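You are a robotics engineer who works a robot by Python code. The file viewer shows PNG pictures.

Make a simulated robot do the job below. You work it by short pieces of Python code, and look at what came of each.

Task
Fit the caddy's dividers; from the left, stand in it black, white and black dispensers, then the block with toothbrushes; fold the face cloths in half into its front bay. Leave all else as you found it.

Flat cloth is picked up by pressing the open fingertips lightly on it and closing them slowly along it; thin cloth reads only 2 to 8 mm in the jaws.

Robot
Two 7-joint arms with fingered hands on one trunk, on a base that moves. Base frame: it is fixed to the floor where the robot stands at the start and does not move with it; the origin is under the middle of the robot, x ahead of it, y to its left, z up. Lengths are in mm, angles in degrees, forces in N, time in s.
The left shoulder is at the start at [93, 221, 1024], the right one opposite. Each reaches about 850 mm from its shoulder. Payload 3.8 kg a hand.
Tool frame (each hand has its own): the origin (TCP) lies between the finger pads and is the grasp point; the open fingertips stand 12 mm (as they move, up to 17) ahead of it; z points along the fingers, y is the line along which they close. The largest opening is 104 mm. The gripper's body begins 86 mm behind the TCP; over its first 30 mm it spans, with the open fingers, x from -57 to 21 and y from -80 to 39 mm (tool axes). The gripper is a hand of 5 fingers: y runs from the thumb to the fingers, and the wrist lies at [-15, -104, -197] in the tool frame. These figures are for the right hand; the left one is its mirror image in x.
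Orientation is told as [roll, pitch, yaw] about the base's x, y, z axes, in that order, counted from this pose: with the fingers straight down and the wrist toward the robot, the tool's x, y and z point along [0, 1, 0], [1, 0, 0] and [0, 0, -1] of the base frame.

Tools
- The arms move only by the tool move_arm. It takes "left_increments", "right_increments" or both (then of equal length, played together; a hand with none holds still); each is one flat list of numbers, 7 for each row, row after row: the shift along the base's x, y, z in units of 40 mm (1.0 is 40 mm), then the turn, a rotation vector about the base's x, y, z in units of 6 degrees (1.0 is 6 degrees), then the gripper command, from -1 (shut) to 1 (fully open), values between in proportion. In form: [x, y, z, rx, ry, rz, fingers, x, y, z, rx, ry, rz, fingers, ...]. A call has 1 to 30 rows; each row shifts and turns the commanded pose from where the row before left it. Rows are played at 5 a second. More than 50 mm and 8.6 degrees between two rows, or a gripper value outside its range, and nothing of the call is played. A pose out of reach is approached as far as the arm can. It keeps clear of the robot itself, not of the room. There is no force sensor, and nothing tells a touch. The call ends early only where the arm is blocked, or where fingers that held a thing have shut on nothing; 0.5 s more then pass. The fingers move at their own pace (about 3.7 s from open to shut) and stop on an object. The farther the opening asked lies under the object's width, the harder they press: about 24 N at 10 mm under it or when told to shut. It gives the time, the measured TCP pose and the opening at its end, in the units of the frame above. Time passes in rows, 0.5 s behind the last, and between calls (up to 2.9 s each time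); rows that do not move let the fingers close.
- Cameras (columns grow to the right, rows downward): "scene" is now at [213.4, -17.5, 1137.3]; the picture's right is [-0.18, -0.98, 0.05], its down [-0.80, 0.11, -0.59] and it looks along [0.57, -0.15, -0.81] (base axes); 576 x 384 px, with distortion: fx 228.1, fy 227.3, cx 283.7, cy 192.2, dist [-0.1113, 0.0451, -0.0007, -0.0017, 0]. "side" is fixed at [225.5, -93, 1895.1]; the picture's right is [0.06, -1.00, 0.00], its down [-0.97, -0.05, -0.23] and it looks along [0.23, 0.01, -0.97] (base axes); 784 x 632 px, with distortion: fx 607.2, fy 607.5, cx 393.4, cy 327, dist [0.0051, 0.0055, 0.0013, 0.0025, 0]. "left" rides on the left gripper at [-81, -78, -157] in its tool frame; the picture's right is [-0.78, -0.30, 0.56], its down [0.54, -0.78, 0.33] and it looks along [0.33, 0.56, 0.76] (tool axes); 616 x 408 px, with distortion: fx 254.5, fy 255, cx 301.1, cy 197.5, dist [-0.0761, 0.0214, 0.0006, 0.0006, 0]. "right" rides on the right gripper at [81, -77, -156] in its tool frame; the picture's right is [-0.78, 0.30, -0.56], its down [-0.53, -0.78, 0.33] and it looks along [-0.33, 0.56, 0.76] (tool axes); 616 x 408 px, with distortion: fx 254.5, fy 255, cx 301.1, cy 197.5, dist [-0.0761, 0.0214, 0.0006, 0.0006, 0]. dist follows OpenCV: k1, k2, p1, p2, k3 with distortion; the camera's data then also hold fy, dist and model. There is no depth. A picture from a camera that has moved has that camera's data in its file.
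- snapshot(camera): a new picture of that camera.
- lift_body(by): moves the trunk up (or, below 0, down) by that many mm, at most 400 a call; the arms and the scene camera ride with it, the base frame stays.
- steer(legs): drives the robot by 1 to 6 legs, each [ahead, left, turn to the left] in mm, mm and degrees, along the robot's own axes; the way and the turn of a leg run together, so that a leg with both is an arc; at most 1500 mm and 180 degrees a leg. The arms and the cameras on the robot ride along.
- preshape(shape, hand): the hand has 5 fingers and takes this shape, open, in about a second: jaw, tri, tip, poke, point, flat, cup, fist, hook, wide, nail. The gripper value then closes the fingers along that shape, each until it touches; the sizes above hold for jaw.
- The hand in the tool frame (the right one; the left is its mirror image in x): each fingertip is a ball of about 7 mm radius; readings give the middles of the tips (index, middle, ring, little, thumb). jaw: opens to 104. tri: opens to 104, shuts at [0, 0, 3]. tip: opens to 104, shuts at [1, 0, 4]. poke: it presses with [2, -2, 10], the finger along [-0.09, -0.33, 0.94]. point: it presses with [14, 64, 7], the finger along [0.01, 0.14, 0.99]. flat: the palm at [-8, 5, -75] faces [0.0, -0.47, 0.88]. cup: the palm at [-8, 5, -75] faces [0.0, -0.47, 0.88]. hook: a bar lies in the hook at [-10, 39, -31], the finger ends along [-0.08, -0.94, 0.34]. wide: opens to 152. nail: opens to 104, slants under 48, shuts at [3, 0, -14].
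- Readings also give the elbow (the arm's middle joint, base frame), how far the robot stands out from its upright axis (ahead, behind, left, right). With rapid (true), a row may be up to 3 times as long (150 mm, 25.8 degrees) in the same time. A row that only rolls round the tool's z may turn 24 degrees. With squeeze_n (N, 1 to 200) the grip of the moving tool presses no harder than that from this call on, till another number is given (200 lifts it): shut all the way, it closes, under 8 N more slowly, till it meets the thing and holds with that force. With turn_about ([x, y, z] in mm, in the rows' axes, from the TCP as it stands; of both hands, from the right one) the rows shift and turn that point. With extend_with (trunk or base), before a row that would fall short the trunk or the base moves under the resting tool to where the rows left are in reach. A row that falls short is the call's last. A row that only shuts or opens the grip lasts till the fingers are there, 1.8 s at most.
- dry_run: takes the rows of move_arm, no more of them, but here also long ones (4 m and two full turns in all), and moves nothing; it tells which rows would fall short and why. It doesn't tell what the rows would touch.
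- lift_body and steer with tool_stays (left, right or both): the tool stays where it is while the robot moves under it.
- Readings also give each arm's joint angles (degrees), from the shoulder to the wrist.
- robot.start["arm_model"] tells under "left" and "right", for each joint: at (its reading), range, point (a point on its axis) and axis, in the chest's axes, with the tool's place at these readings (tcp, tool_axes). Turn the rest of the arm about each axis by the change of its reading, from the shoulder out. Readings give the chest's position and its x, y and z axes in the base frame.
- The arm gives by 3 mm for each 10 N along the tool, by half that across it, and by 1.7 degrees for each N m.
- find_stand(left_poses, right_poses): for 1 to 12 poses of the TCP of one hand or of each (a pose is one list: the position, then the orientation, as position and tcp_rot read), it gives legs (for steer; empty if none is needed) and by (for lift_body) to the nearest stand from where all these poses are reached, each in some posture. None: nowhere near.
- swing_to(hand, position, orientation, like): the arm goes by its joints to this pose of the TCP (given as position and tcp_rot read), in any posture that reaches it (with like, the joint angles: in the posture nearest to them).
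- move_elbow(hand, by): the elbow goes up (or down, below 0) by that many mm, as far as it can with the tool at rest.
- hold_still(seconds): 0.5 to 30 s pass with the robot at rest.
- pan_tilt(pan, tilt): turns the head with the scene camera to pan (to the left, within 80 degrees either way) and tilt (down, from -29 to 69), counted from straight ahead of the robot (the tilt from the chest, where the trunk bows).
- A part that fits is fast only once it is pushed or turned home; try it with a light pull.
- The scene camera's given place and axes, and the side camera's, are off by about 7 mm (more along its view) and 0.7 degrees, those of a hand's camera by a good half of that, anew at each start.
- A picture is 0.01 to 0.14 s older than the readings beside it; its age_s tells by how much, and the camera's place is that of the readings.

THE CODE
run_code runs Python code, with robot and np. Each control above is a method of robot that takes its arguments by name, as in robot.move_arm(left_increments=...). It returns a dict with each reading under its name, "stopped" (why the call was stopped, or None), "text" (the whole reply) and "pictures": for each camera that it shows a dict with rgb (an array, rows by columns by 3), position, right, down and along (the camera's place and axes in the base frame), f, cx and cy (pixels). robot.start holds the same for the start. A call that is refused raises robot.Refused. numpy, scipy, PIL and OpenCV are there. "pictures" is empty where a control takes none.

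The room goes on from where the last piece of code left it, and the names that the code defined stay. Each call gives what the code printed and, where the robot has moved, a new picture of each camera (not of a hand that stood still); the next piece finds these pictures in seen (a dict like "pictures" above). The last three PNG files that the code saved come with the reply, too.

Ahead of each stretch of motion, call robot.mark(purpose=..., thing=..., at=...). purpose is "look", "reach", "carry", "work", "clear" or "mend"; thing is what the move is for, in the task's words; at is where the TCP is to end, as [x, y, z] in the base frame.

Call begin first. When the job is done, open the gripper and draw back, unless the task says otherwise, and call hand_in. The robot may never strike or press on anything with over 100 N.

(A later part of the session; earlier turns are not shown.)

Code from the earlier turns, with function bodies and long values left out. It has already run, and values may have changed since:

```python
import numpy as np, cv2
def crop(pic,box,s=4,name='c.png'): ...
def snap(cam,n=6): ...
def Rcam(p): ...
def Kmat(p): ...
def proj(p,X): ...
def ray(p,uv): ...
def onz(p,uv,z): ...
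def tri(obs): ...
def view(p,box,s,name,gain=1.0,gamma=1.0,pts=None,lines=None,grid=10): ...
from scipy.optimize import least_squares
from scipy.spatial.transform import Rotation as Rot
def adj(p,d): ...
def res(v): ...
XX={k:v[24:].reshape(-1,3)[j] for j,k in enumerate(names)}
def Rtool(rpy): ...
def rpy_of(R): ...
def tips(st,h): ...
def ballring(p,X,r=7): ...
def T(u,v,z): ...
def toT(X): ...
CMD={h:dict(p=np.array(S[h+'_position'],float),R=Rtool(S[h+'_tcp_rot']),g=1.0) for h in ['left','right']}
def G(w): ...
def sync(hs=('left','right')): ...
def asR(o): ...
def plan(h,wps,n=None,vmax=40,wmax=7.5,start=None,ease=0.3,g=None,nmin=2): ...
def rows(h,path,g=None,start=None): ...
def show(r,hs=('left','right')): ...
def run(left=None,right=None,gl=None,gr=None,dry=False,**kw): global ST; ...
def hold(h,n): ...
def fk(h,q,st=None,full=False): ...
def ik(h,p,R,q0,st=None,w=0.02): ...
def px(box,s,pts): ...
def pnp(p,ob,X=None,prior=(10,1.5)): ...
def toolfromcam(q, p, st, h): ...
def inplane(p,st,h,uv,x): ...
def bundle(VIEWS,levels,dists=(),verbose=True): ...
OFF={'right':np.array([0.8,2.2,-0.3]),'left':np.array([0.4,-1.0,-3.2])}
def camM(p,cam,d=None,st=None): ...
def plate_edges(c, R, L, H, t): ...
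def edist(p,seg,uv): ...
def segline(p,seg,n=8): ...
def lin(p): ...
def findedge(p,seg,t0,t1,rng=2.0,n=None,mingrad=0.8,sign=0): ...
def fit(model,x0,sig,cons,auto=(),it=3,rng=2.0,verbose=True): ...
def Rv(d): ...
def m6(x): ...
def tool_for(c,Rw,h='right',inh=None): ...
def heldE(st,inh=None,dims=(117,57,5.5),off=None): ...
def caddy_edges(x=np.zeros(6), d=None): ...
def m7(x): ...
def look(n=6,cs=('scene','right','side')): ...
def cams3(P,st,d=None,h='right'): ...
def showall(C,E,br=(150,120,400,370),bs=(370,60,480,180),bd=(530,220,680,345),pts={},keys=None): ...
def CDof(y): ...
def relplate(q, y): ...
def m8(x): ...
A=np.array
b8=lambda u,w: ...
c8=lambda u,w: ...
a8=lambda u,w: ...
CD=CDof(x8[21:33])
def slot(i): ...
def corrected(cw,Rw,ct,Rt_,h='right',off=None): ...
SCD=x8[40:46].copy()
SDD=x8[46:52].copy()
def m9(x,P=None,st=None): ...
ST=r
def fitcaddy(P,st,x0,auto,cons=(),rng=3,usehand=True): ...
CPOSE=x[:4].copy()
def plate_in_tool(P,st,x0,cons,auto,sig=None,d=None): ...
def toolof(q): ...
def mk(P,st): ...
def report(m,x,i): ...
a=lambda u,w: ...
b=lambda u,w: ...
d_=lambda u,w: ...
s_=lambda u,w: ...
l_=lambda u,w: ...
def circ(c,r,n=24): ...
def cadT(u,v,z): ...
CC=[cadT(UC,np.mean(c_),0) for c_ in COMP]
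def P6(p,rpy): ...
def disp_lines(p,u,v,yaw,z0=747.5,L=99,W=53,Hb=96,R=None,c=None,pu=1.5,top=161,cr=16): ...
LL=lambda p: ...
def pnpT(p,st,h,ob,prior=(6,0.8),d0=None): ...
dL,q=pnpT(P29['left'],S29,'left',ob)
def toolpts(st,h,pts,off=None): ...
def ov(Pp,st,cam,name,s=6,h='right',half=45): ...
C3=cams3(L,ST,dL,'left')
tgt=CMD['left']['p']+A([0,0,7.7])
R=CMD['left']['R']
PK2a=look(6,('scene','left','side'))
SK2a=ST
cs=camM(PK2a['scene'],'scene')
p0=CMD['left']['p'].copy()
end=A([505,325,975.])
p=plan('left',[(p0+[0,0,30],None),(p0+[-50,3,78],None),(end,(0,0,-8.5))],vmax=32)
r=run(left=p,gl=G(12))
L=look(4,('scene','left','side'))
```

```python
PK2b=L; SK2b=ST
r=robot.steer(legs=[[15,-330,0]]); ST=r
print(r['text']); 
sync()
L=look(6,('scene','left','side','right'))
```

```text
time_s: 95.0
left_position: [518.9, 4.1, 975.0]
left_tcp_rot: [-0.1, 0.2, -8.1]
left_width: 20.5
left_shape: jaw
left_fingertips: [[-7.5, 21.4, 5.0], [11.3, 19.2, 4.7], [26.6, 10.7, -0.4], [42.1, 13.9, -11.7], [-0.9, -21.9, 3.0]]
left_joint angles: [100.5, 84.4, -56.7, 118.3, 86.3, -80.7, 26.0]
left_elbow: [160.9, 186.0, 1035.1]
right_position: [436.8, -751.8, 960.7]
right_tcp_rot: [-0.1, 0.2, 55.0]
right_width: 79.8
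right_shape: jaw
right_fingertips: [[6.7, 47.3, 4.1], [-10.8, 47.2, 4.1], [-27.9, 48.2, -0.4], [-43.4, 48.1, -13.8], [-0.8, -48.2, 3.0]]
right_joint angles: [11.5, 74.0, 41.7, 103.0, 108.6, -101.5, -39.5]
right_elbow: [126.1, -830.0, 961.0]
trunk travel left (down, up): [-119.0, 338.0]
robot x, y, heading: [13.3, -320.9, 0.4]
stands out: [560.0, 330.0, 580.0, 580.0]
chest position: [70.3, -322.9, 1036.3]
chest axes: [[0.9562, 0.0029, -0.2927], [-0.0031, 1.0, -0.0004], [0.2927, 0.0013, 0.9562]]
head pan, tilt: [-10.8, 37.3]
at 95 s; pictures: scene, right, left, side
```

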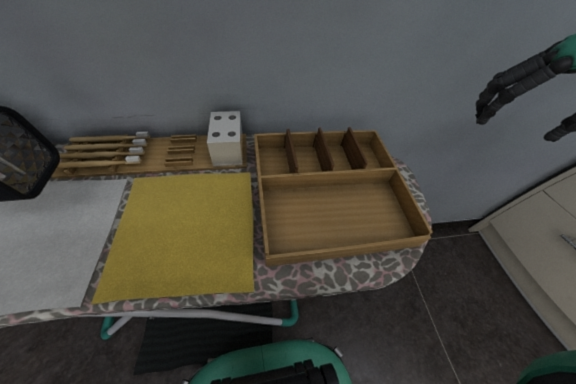

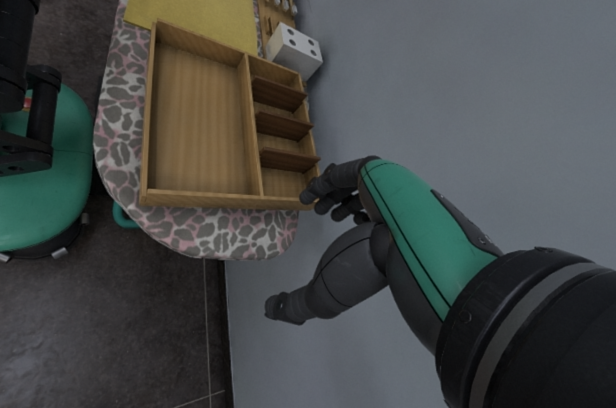

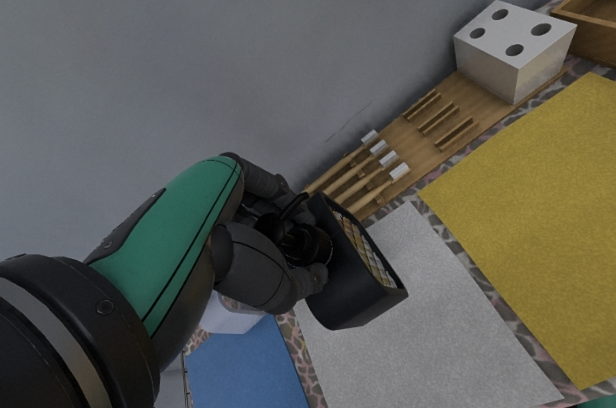

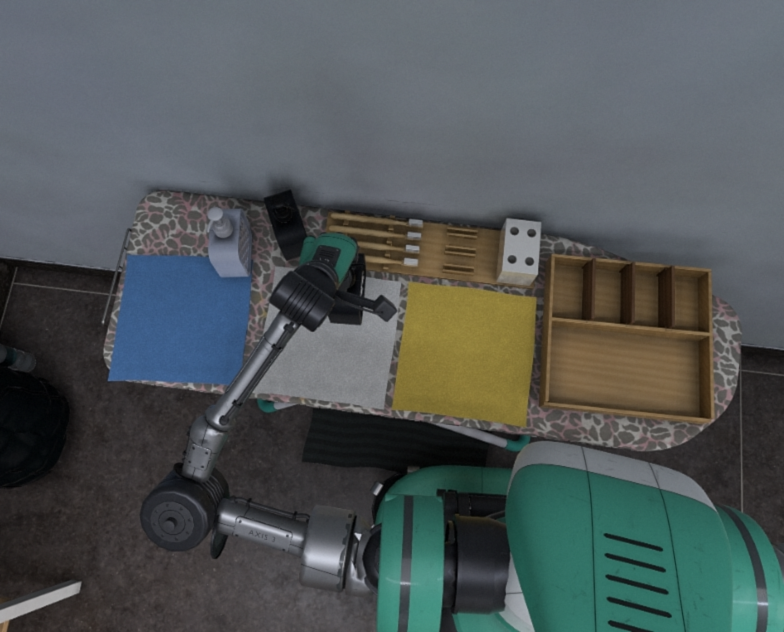

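```python
PK2c=L; SK2c=ST
autoS=[('s','back_out',0.03,0.22),('s','back_out',0.32,0.47),('s','back_out',0.83,0.97),('s','left_out',0.05,0.9),('s','right_out',0.05,0.9),('s','mid_f',0.05,0.95),('s','midf_fl',0.1,0.8),('s','right_fl',0.6,0.9),('s','back_fl',0.05,0.2),
 ('d','left_out',0.05,0.95),('d','left_in',0.05,0.95),('d','mid_b',0.02,0.18),('d','mid_b',0.3,0.42),('d','back_out',0.02,0.9),('d','right_out',0.05,0.9)]
def mS(x): return caddy_edges(x[:4],CD),dict(s=camM(L['scene'],'scene',x[4:10]),d=camM(L['side'],'side',SDD))
x,sd,pts=fit(mS,np.r_[CPOSE,SCD],[1,1,0.01,0.3,6,6,3,.3,.3,.6],[],autoS,it=4,rng=3)
print(np.round(x,2).tolist(),np.round(sd,2).tolist())
E,C=mS(x)
view(C['s'],(190,100,450,290),4.5,'a.png',gain=1.6,lines=[segline(C['s'],e) for e in E.values()],pts=pts['s'])
SCD2=x[4:10]
hov=A([573.4,-413.7,962.])
p=plan('left',[([525,-230,978],None),(hov,(0,0,-8.75))],vmax=42)
print(len(p)); run(left=p,dry=True)
```

```text
s/back_out n5 0.62±0.90; s/back_out n4 0.49±0.22; s/back_out n3 0.09±0.05; s/left_out n22 0.11±0.16; s/right_out n20 0.16±0.52; s/mid_f n29 0.03±0.22; s/midf_fl n15 -0.24±0.64; s/right_fl n8 -0.27±0.21; s/back_fl n4 -0.15±0.25; d/left_out n33 -0.00±0.11; d/left_in n32 0.11±0.13; d/mid_b n6 0.00±0.08; d/mid_b n4 -0.06±0.06; d/back_out n31 -0.00±0.24; d/right_out n25 -0.10±0.26
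[-5.69, -2.15, -0.0, 1.04, -30.16, 3.29, 0.84, -0.24, -2.17, 0.28] [0.22, 0.23, 0.01, 0.1, 1.91, 1.83, 1.71, 0.19, 0.2, 0.2]
15
every row is in reach
left fingertips at the last pose, as now bent (base frame): [[593.0, -424.0, 958.0], [594.0, -406.0, 958.0], [588.0, -389.0, 963.0], [593.0, -375.0, 975.0], [551.0, -412.0, 959.0]]
at 95 s; pictures: scene, side, a.png
```

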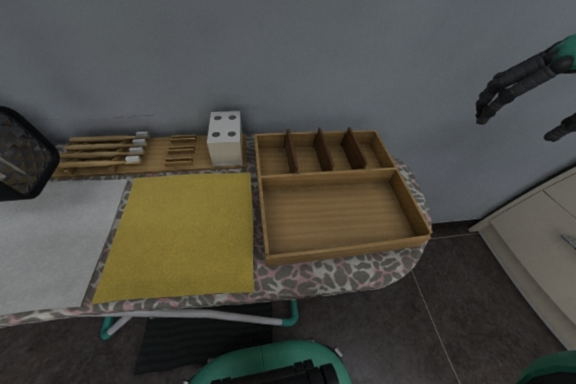

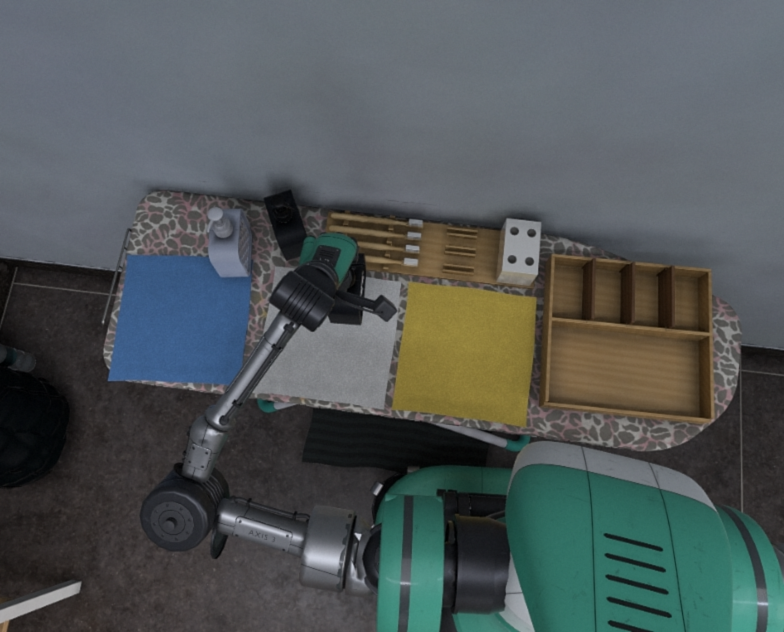

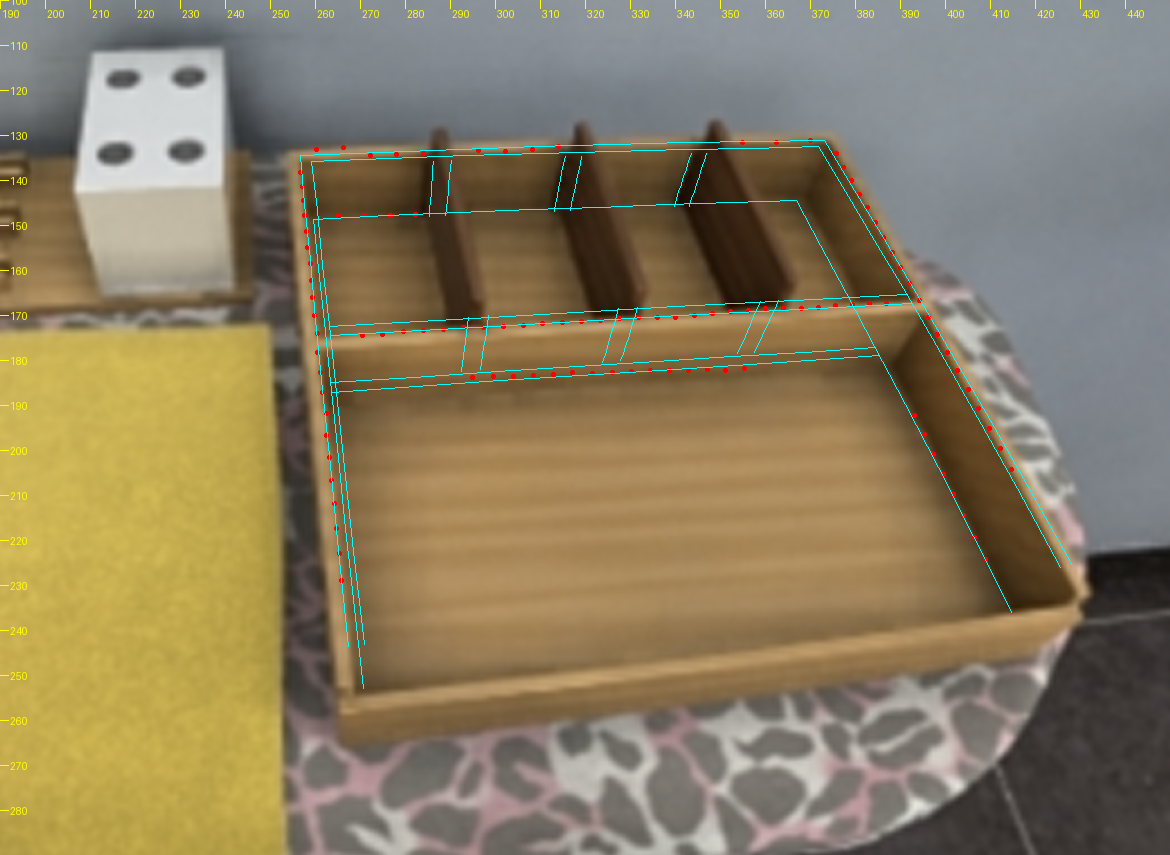

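```python
cs=camM(L['scene'],'scene',SCD)
ks=['h_bl','h_br','h_fl','h_fr','Y_bl','Y_br','Y_fl','Y_fr','W_br','W_fr','b1','b4']
CP={'c_bl':cadT(CD['ub']+CD['w'],CD['vl']+CD['w'],CD['zt']),'c_br':cadT(CD['ub']+CD['w'],CD['vr']-CD['w'],CD['zt']),'c_mr':cadT(CD['um']-CD['w'],CD['vr'],CD['zt']),'c_mrf':cadT(CD['um']-CD['w'],CD['vr'],CD['zf'])}
XX.update(CP)
view(cs,(70,100,270,320),5,'a.png',gain=1.6,pts=proj(cs,[XX[k] for k in ks]))
view(cs,(240,110,450,280),5.5,'b.png',gain=1.6,pts=proj(cs,[XX[k] for k in CP]))
print({k:np.round(proj(cs,XX[k])[0],1).tolist() for k in ks+list(CP)})
```

```text
{'h_bl': [219.3, 117.7], 'h_br': [234.0, 117.2], 'h_fl': [217.9, 134.2], 'h_fr': [233.6, 133.5], 'Y_bl': [136.1, 177.8], 'Y_br': [252.1, 172.2], 'Y_fl': [93.7, 304.0], 'Y_fr': [257.5, 290.6], 'W_br': [129.0, 178.6], 'W_fr': [83.4, 305.4], 'b1': [142.6, 132.6], 'b4': [133.3, 157.3], 'c_bl': [256.2, 133.5], 'c_br': [377.0, 130.0], 'c_mr': [397.1, 169.0], 'c_mrf': [389.3, 180.6]}
at 95 s; pictures: a.png, b.png
```

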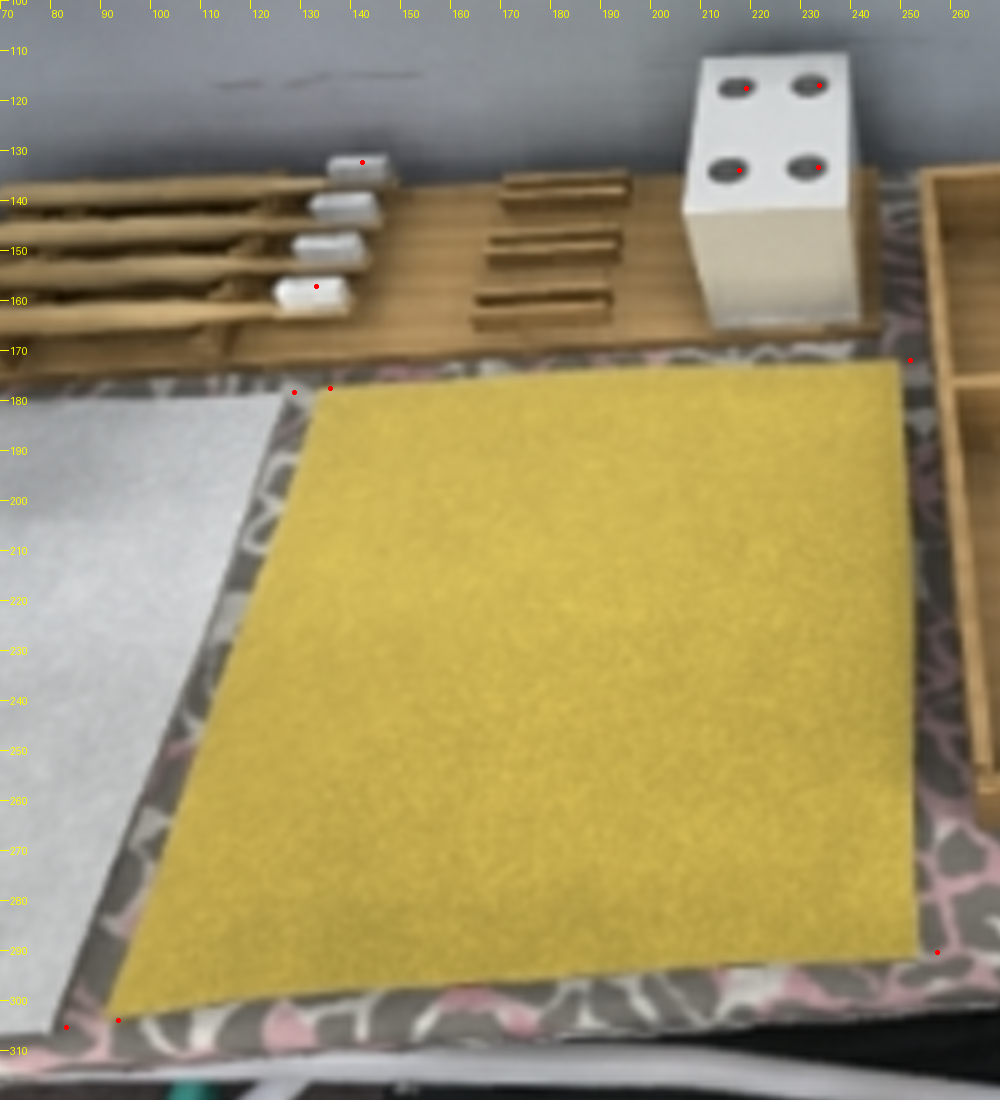

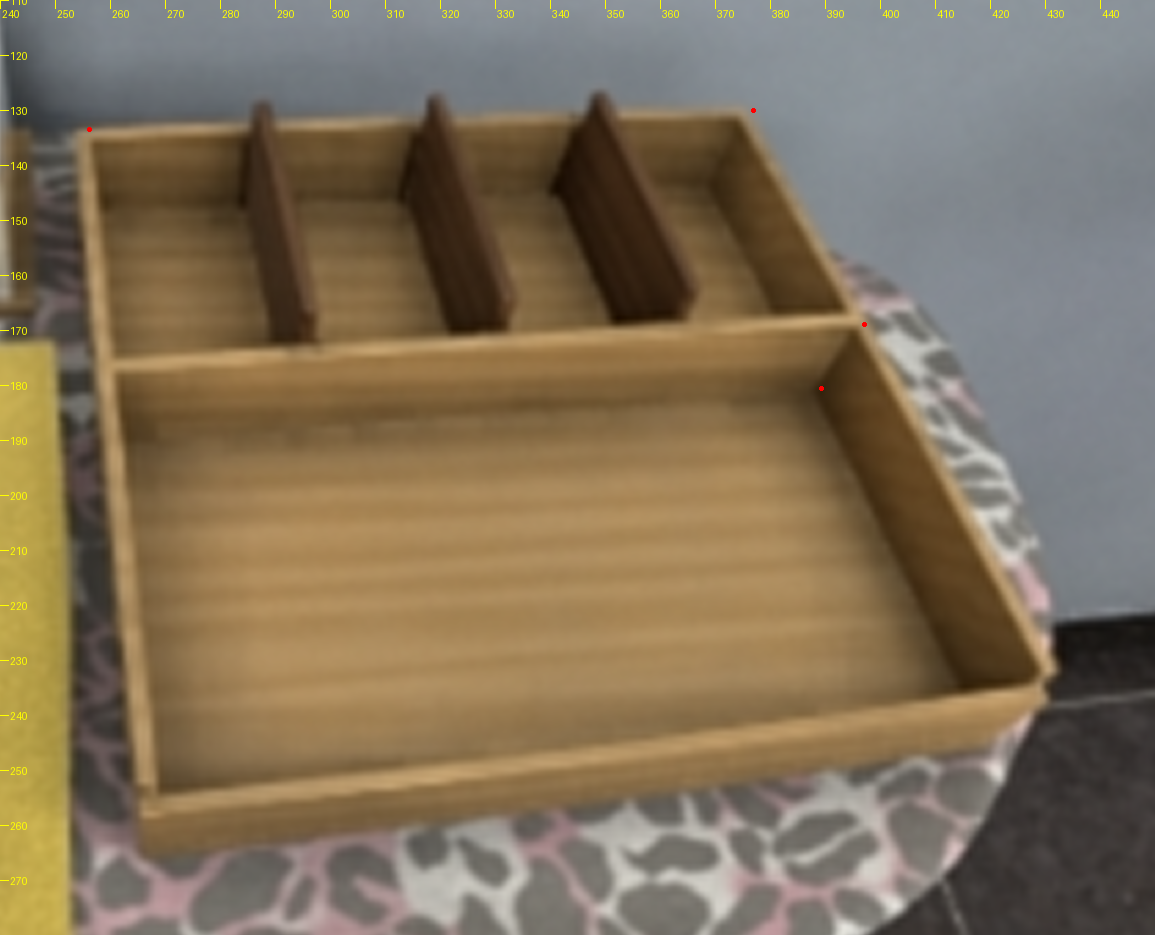

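```python
ob=px((70,100),5,{'h_bl':(736,88),'h_br':(809,85.5),'h_fl':(728,170.5),'h_fr':(807,168),'Y_bl':(317,391),'Y_br':(899,362),'Y_fl':(103,1019),'Y_fr':(920,959),'W_br':(283,394),'W_fr':(51,1033)})
ob.update(px((240,110),5.5,{'c_bl':(75,130),'c_br':(746,113),'c_mr':(851,327),'c_mrf':(809,395)}))
def pnpS(p,ob,d0,prior=(6,0.5),cam='scene'):
    ks=list(ob); X=A([XX[k] for k in ks]); B=A([ob[k] for k in ks]); d0=A(d0,float)
    s=least_squares(lambda d: np.r_[((proj(camM(p,cam,d),X)-B)/0.5).ravel(),(d-d0)[:3]/prior[0],(d-d0)[3:]/prior[1]],d0,loss='soft_l1')
    q=camM(p,cam,s.x); print('d',np.round(s.x,2).tolist(),{k:np.round(e,1).tolist() for k,e in zip(ks,proj(q,X)-B)}); return s.x,q
d1,q=pnpS(L['scene'],ob,SCD)
d2,q=pnpS(L['scene'],ob,np.zeros(6),prior=(10,0.1))
print(SCD)
ql=camM(L['left'],'left',dL)
ks=['h_bl','h_br','h_fl','h_fr','Y_bl','Y_br','Y_fl','W_br','W_fr','b1','b4','c_bl','B_fl','B_bl','B_fr']
view(ql,(380,0,616,220),5,'a.png',gain=1.6,pts=proj(ql,[XX[k] for k in ks]))
view(ql,(480,300,616,408),6,'b.png',gain=1.6,pts=proj(ql,[XX[k] for k in ks]))
```

```text
d [2.07, -0.61, 2.28, -0.43, 0.29, -0.04] {'h_bl': [-0.2, 0.1], 'h_br': [-0.0, 0.2], 'h_fl': [-0.2, 0.3], 'h_fr': [-0.2, 0.2], 'Y_bl': [0.2, -0.4], 'Y_br': [-0.0, 0.1], 'Y_fl': [-0.1, 0.8], 'Y_fr': [0.2, -0.4], 'W_br': [-0.1, -0.2], 'W_fr': [-0.1, -0.6], 'c_bl': [0.4, 0.1], 'c_br': [-0.3, -0.1], 'c_mr': [0.3, 0.4], 'c_mrf': [0.1, -0.5]}
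d [0.42, -2.7, 0.95, -0.19, 0.05, 0.02] {'h_bl': [-0.2, 0.3], 'h_br': [-0.1, 0.3], 'h_fl': [-0.3, 0.4], 'h_fr': [-0.3, 0.2], 'Y_bl': [0.5, -0.1], 'Y_br': [-0.0, 0.1], 'Y_fl': [-0.2, 0.7], 'Y_fr': [0.0, -0.5], 'W_br': [0.2, 0.1], 'W_fr': [-0.2, -0.8], 'c_bl': [0.3, 0.1], 'c_br': [-0.2, -0.4], 'c_mr': [0.6, -0.0], 'c_mrf': [0.4, -0.8]}
[-0.7  4.2 -0.2 -0.3 -0.1 -0.1]
at 95 s; pictures: a.png, b.png
```

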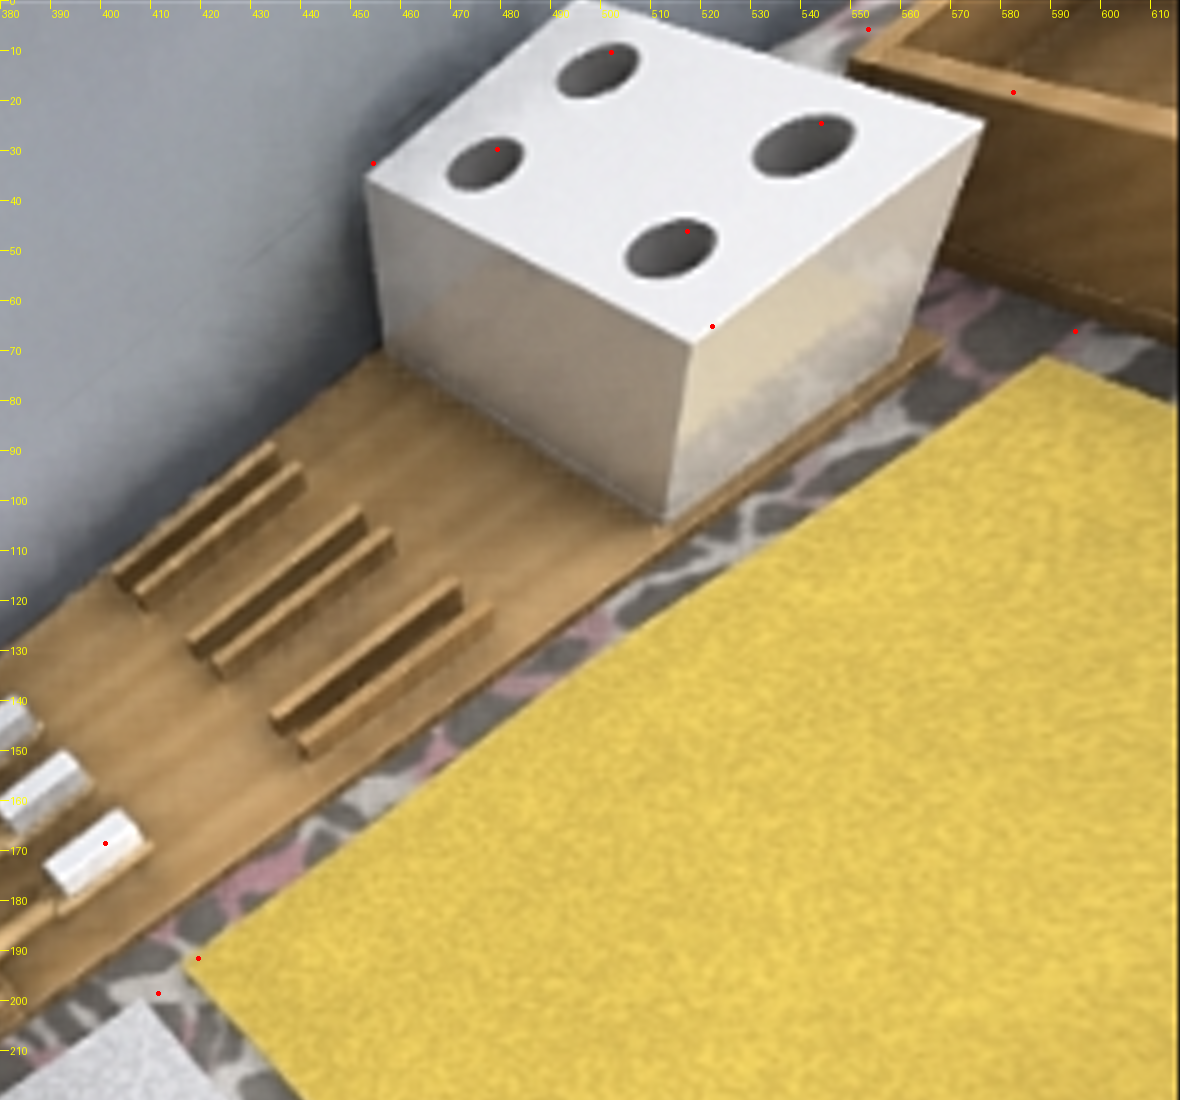

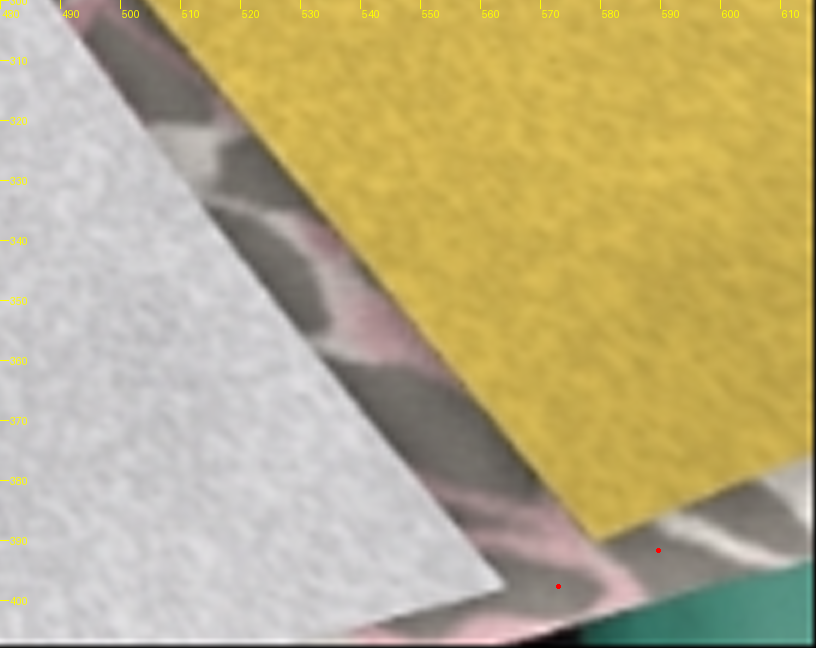

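```python
SCD0=SCD.copy(); SCD=d2.copy()
ob=px((380,0),5,{'h_bl':(485,164),'h_br':(598,71),'h_fl':(671,248),'h_fr':(803,146),'Y_bl':(183,967),'Y_br':(1046,355),'W_br':(143,1001),'B_fl':(694,344),'B_bl':(366,178),'B_fr':(985,122),'c_bl':(847,62)})
ob.update(px((480,300),6,{'Y_fl':(598,541),'W_fr':(507,588)}))
dL2,q=pnpT(L['left'],ST,'left',ob,d0=dL)
print(dL)
```

```text
d [4.56, 0.24, -9.6, 0.01, 0.61, -0.55] {'h_bl': [0.0, 0.3], 'h_br': [-0.0, 0.2], 'h_fl': [-0.1, 0.6], 'h_fr': [-0.2, 0.2], 'Y_bl': [-0.1, -0.4], 'Y_br': [-0.0, 0.3], 'W_br': [-0.1, -0.5], 'B_fl': [-0.0, 0.2], 'B_bl': [-0.6, -0.1], 'B_fr': [0.5, -0.2], 'c_bl': [0.2, -1.4], 'Y_fl': [0.7, 0.7], 'W_fr': [-0.3, -1.1]}
[ 5.7  2.1 -9.3  0.7  0.3 -0.8]
at 95 s; pictures: none, as the robot has not moved
```

```python
dL=dL2; OFF['left']=A(dL[:3])
hov=A([574.5,-411.5,960.])
robot.mark(purpose='carry',thing='black dispenser',at=[574.5,-411.5,887.])
p=plan('left',[([525,-230,978],None),(hov,(0,0,-8.75))],vmax=42)
r=run(left=p); print(r['left_fingertips'])
L=look(8,('scene','left','side'))
view(L['scene'],(200,20,400,220),5,'a.png',gain=2.2,gamma=0.7)
view(L['left'],(250,100,550,400),3.5,'b.png',gain=2.2,gamma=0.7)
view(L['side'],(500,200,680,380),5,'c.png',gain=2.2,gamma=0.7)
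```

```text
t 98.4 stopped None base [13.2, -320.8, 0.4] chest [70.3, -323.3, 1036.3]
left [575.2, -412.4, 960.4] [0.0, 0.0, -8.9] w 20.7 err [ 0.7 -0.9  0.4] q [111.9, 10.3, -73.5, 90.3, 60.1, -93.7, 65.8] elb [398.0, -77.0, 1058.0]
[[-6.2, 19.6, 5.5], [11.1, 19.1, 4.2], [26.6, 10.7, -0.4], [42.1, 13.9, -11.7], [-0.9, -21.9, 3.0]]
at 98 s; pictures: scene, left, side, a.png, b.png, c.png
```

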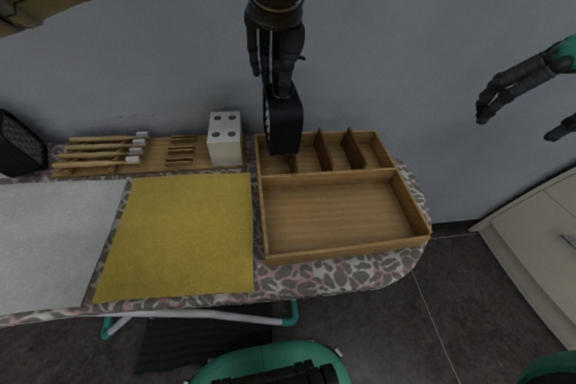

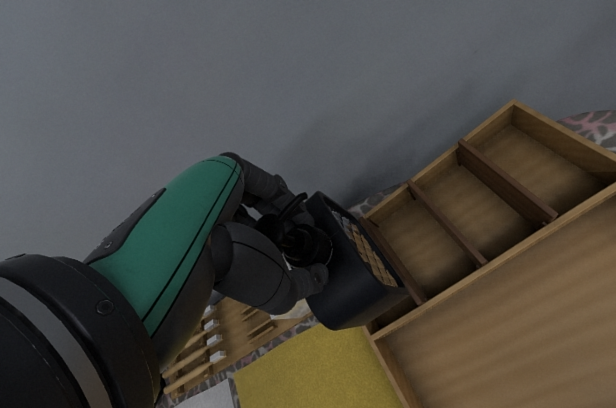

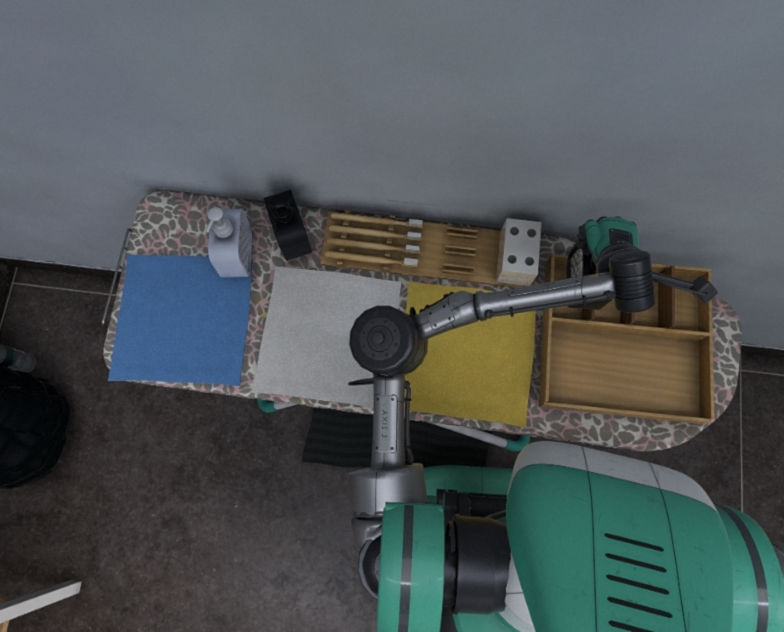

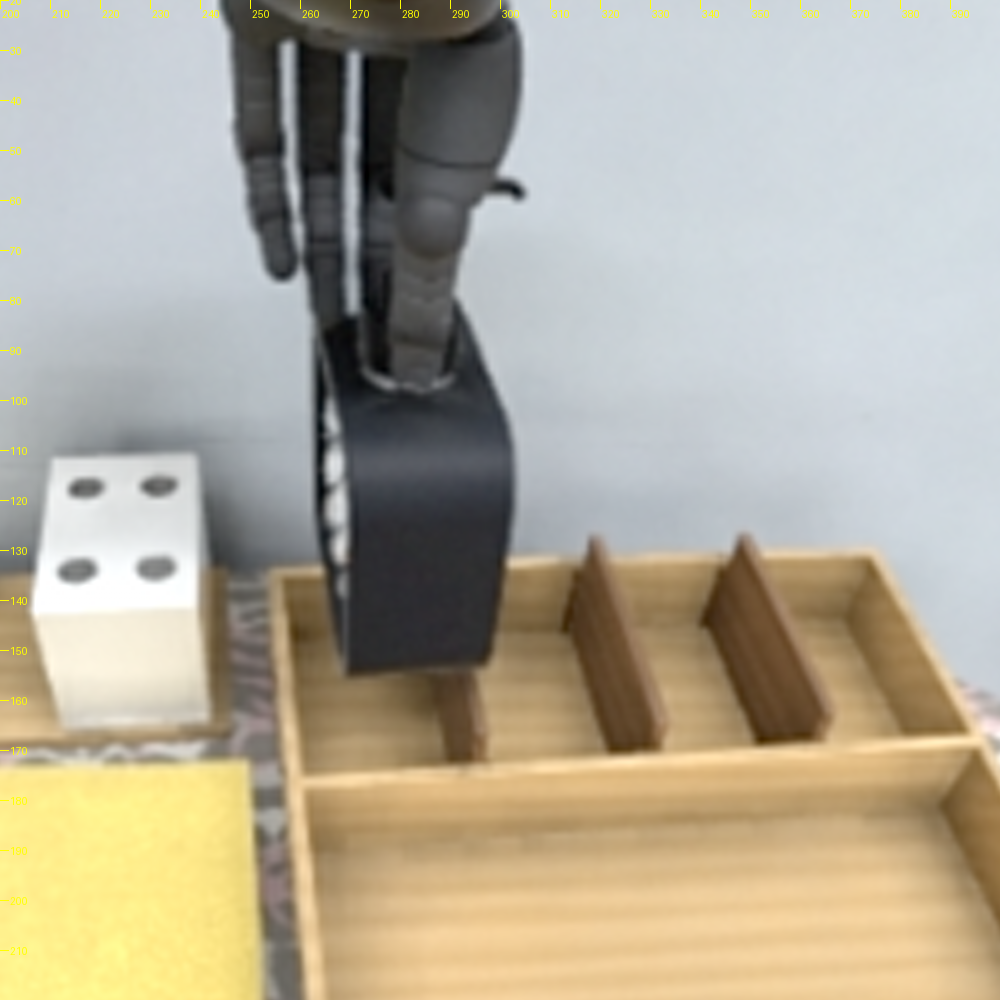

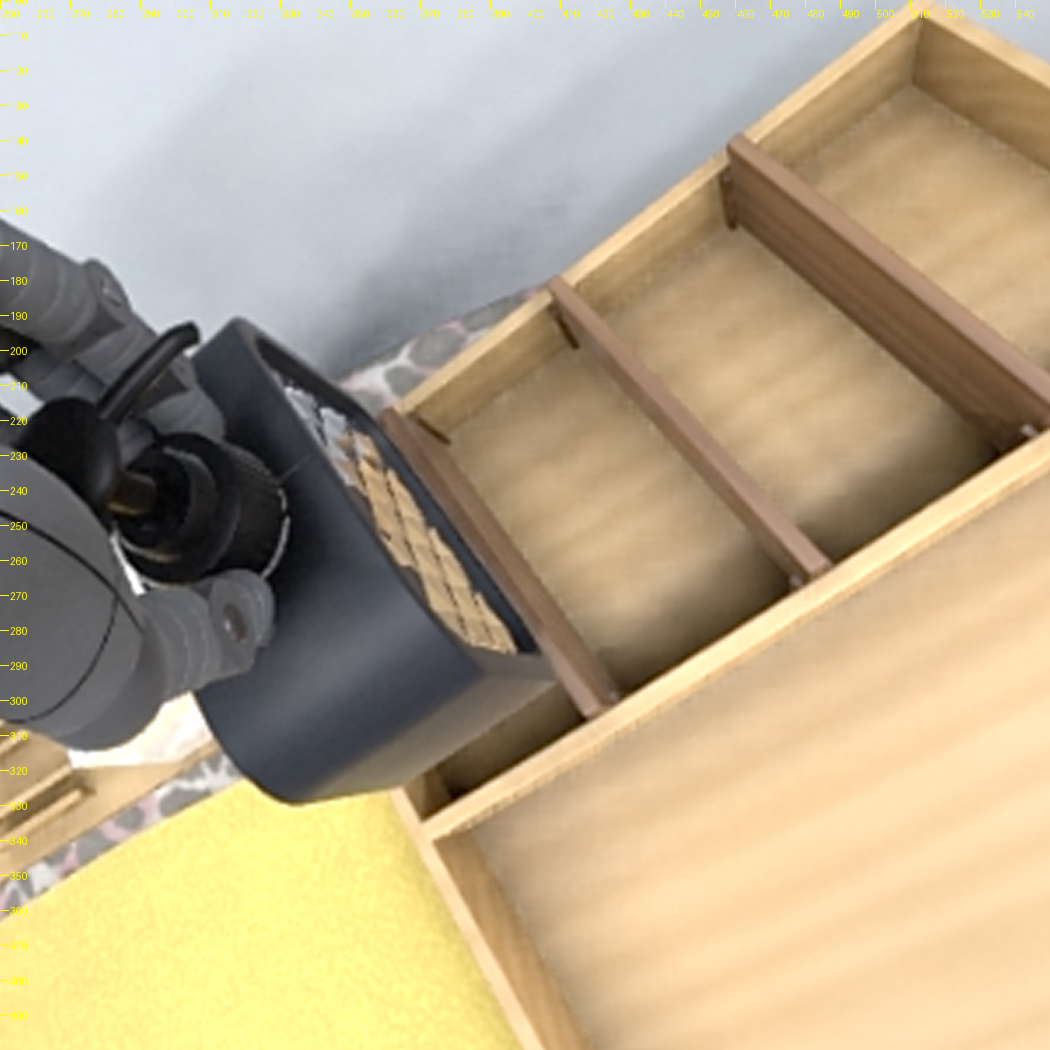

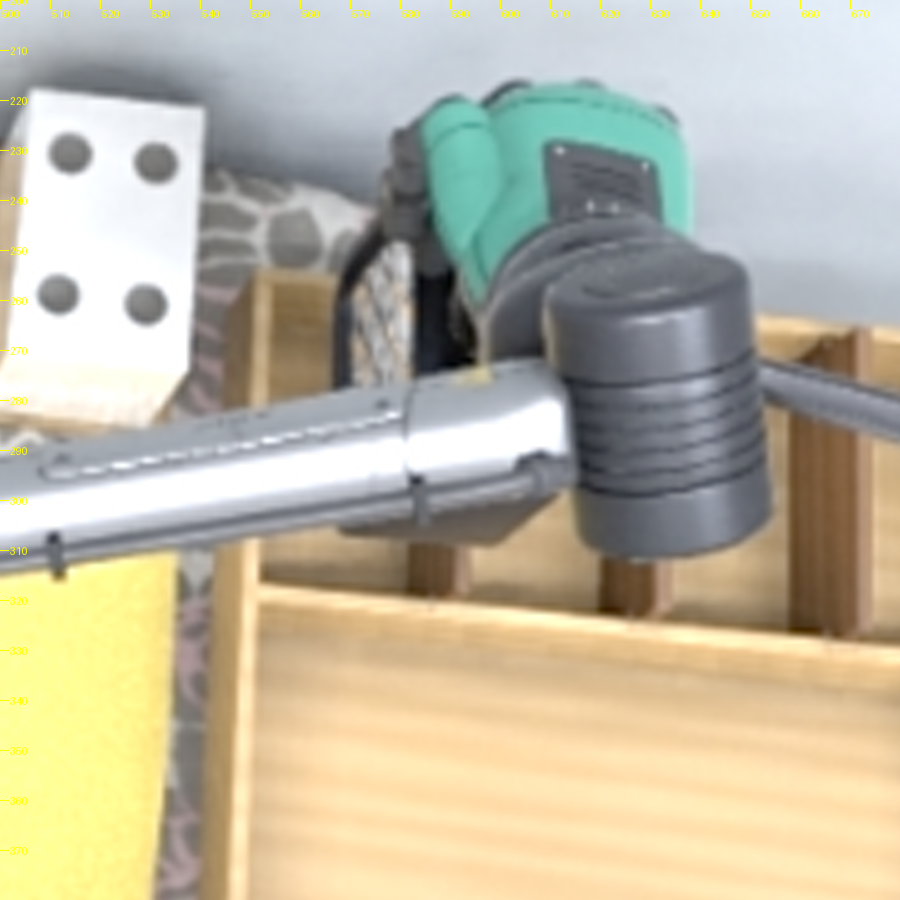

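```python
PK2d=L; SK2d=ST
def disp_edges(c,R,Ln,W,H,rr=36):
    P=lambda a,b,z: A(c)+R@A([a,b,z],float)
    l,w=Ln/2,W/2
    return {'fb':(P(-l,w,0),P(-l,-w,0)),'bt':(P(l,w,H),P(l,-w,H)),'fr':(P(-l,-w,0),P(-l,-w,H-rr)),'fl':(P(-l,w,0),P(-l,w,H-rr)),
            'br':(P(l,-w,H),P(l,-w,rr)),'bl':(P(l,w,H),P(l,w,rr)),'rb':(P(-l,-w,0),P(l-rr,-w,0)),'lb':(P(-l,w,0),P(l-rr,w,0)),
            'rt':(P(l,-w,H),P(-l+rr,-w,H)),'lt':(P(l,w,H),P(-l+rr,w,H))}
def Rxyz(v): return Rot.from_euler('xyz',v,degrees=True).as_matrix()
def mD(x,L=None,st=None,h='left'):
    E=caddy_edges(x[15:19],CD); E.update(disp_edges(x[:3],Rxyz(x[3:6]),*x[6:9]))
    return E,dict(r=camM(L[h],h,x[9:15],st),s=camM(L['scene'],'scene',x[19:25]),d=camM(L['side'],'side',SDD))
s_=lambda u,v:(200+u/5,20+v/5); l_=lambda u,v:(250+u/3.5,100+v/3.5); d_=lambda u,v:(500+u/5,200+v/5)
cons=[('s',('fb',0),s_(347,675)),('s',('fb',1),s_(489,667)),('s','fr',[s_(509,540),s_(497,620)]),('s','fl',[s_(349,500),s_(348,600)]),('s','rt',[s_(468,330),s_(480,356)]),
 ('r',('bt',1),l_(239,318)),('r',('fb',1),l_(555,682)),('r',('fb',0),l_(400,787)),('d',('fb',0),d_(337,533)),('d',('fb',1),d_(492,546)),('d','lb',[d_(334,330),d_(334,380)]),
 ('r',('back_in',1),l_(921,23)),('r',('mid_f',0),l_(431,843)),('r',('back_fl',1),l_(912,84))]
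autoD=[('r','back_in',0.3,0.45),('r','back_in',0.55,0.7),('r','back_in',0.82,0.97),('r','back_out',0.3,0.45),('r','back_out',0.55,0.7),('r','back_out',0.82,0.97),('r','mid_b',0.05,0.2),('r','mid_b',0.55,0.7),('r','mid_f',0.05,0.95),('r','right_out',0.03,0.4),('r','right_in',0.03,0.4),('r','left_out',0.45,0.65),('r','left_in',0.48,0.65),
 ('s','left_out',0.1,0.9),('s','back_out',0.82,0.97),('s','back_out',0.55,0.7),('s','right_out',0.05,0.4),('s','mid_f',0.05,0.95),
 ('d','left_out',0.4,0.95),('d','left_in',0.4,0.95),('d','mid_b',0.02,0.18),('d','mid_b',0.3,0.42),('d','right_out',0.3,0.9),
 ('r','fb',0.1,0.9),('r','rb',0.15,0.9),('r','br',0.1,0.8),('r','bt',0.75,0.95),('r','fl',0.1,0.9),('s','fb',0.1,0.9),('s','fr',0.1,0.9),('s','rt',0.1,0.9),('d','fb',0.1,0.9),('d','lb',0.7,0.95)]
x0=np.r_[579,-407.6,827,0,0,-2.45,99,56,96,dL,CPOSE,SCD]
sig=[10,10,3,2,2,3,4,4,3]+[4,4,3,.6,.6,.6]+[.5,.5,.01,.2]+[1,1,1,.1,.1,.1]
x,sd,pts=fit(lambda x:mD(x,L,ST),x0,sig,cons,autoD,it=4,rng=2)
print(np.round(x,2).tolist()); print(np.round(sd,2).tolist())
E,C=mD(x,L,ST)
view(C['s'],(220,50,380,210),6,'a.png',gain=2.2,gamma=0.7,lines=[segline(C['s'],e) for k,e in E.items() if 'rib' not in k],pts=pts['s'])
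view(C['r'],(250,100,550,400),3.5,'b.png',gain=2.2,gamma=0.7,lines=[segline(C['r'],e) for k,e in E.items()],pts=pts['r'])
print(CC)
```

```text
r/back_in n8 0.01±0.06; r/back_in n9 -0.00±0.05; r/back_in n10 -0.11±0.04; r/back_out n8 0.00±0.16; r/back_out n9 -0.00±0.05; r/back_out n10 -0.01±0.03; r/mid_b n9 -0.10±0.03; r/mid_b n12 -0.04±0.04; r/mid_f n67 0.00±0.09; r/right_out n25 -0.01±0.15; r/right_in n26 -0.01±0.06; r/left_out n15 -0.10±0.08; r/left_in n13 0.22±0.04; s/left_out n23 -0.02±0.19; s/back_out n4 0.19±0.06; s/back_out n4 0.53±0.06; s/right_out n8 -0.02±0.05; s/mid_f n27 -0.25±0.29; d/left_out n20 0.00±0.11; d/left_in n20 0.12±0.11; d/mid_b n6 0.12±0.10; d/mid_b n4 -0.01±0.05; d/right_out n18 -0.19±0.32; r/fb n11 0.07±0.10; r/rb n11 0.06±0.13; r/br n5 -0.04±0.18; r/bt n2 -0.00±0.13; r/fl n3 -0.01±0.16; s/fb n6 -0.08±0.39; s/fr n4 -0.07±0.08; s/rt n3 -0.01±0.04; d/fb n6 -0.12±0.28; d/lb n2 -0.45±1.05
[574.96, -416.83, 841.57, 0.47, 1.11, -0.97, 96.41, 56.22, 88.91, 6.99, -4.28, -10.8, -0.39, 0.63, -0.68, -5.45, -2.09, -0.0, 1.07, -4.02, -2.57, 3.14, -0.29, -0.3, 0.02]
[0.77, 0.48, 1.05, 0.36, 0.81, 0.34, 1.16, 0.69, 1.18, 0.57, 0.86, 0.58, 0.21, 0.22, 0.12, 0.24, 0.26, 0.01, 0.1, 1.78, 0.72, 1.96, 0.12, 0.29, 0.09]
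[array([ 579.1, -407.6,   -0. ]), array([ 576., -480.,   -0.]), array([ 572.8, -552.7,   -0. ]), array([ 569.6, -627.5,   -0. ])]
at 98 s; pictures: a.png, b.png
```

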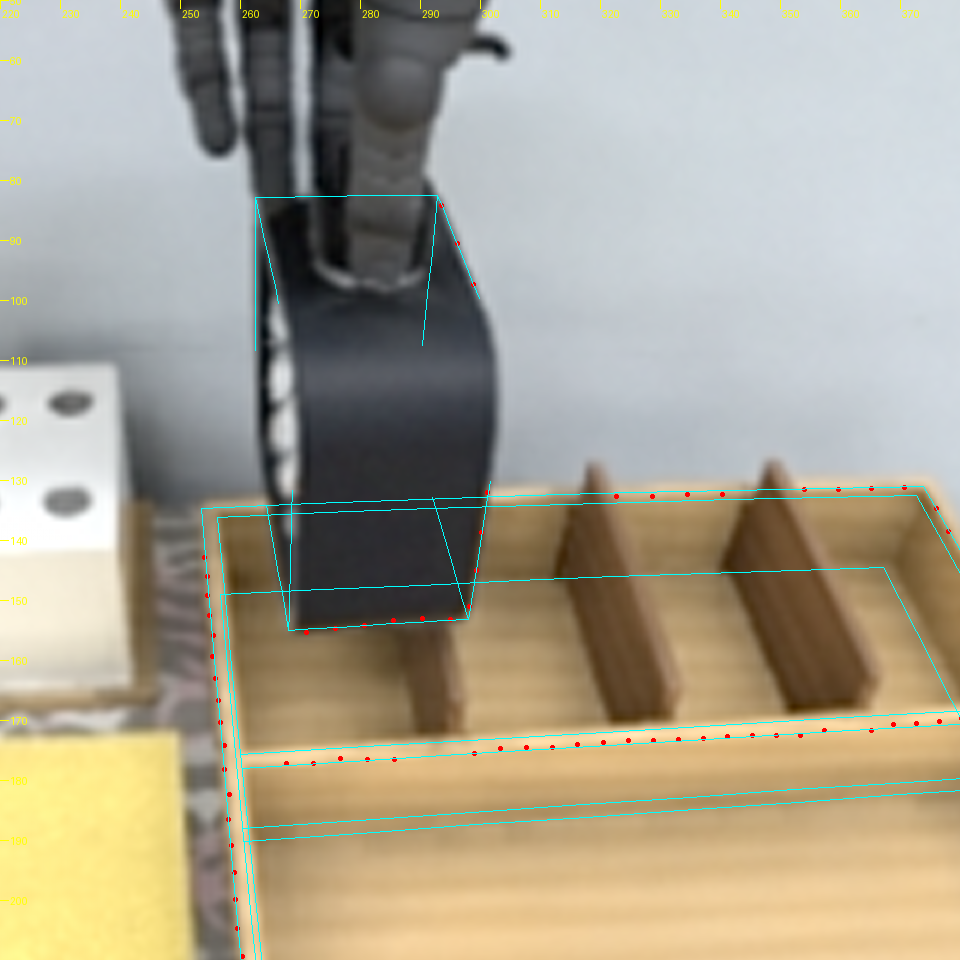

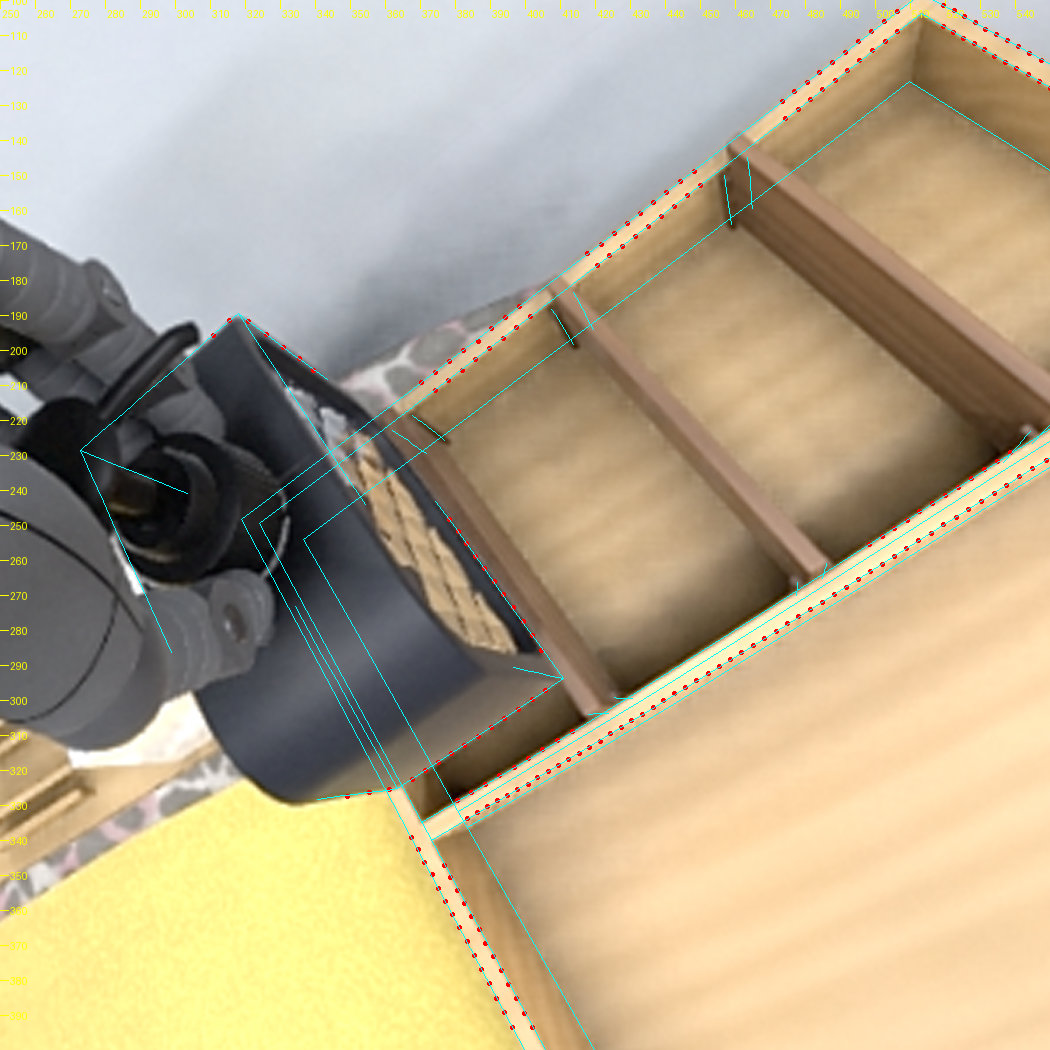

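```python
XD=x.copy()
def mD0(x,L,st):
    E=disp_edges(x[:3],Rxyz(x[3:6]),*x[6:9])
    return E,dict(r=camM(L['left'],'left',x[9:15],st),s=camM(L['scene'],'scene',SCD0),d=camM(L['side'],'side',SDD))
x0=np.r_[T(651.3,394,760),0,0,8.2,XD[6:9],5.7,2.1,-9.3,.75,.28,-.77]
E,C=mD0(x0,PK2a,SK2a)
view(C['s'],(20,80,120,180),9,'a.png',gain=2.5,gamma=0.6,lines=[segline(C['s'],e) for k,e in E.items()])
view(C['r'],(260,170,430,340),5.5,'b.png',gain=2.5,gamma=0.6,lines=[segline(C['r'],e) for k,e in E.items()])
view(PK2b['left'],(310,10,480,220),5,'c.png',gain=2.5,gamma=0.6)
```

```text
at 98 s; pictures: a.png, b.png, c.png
```

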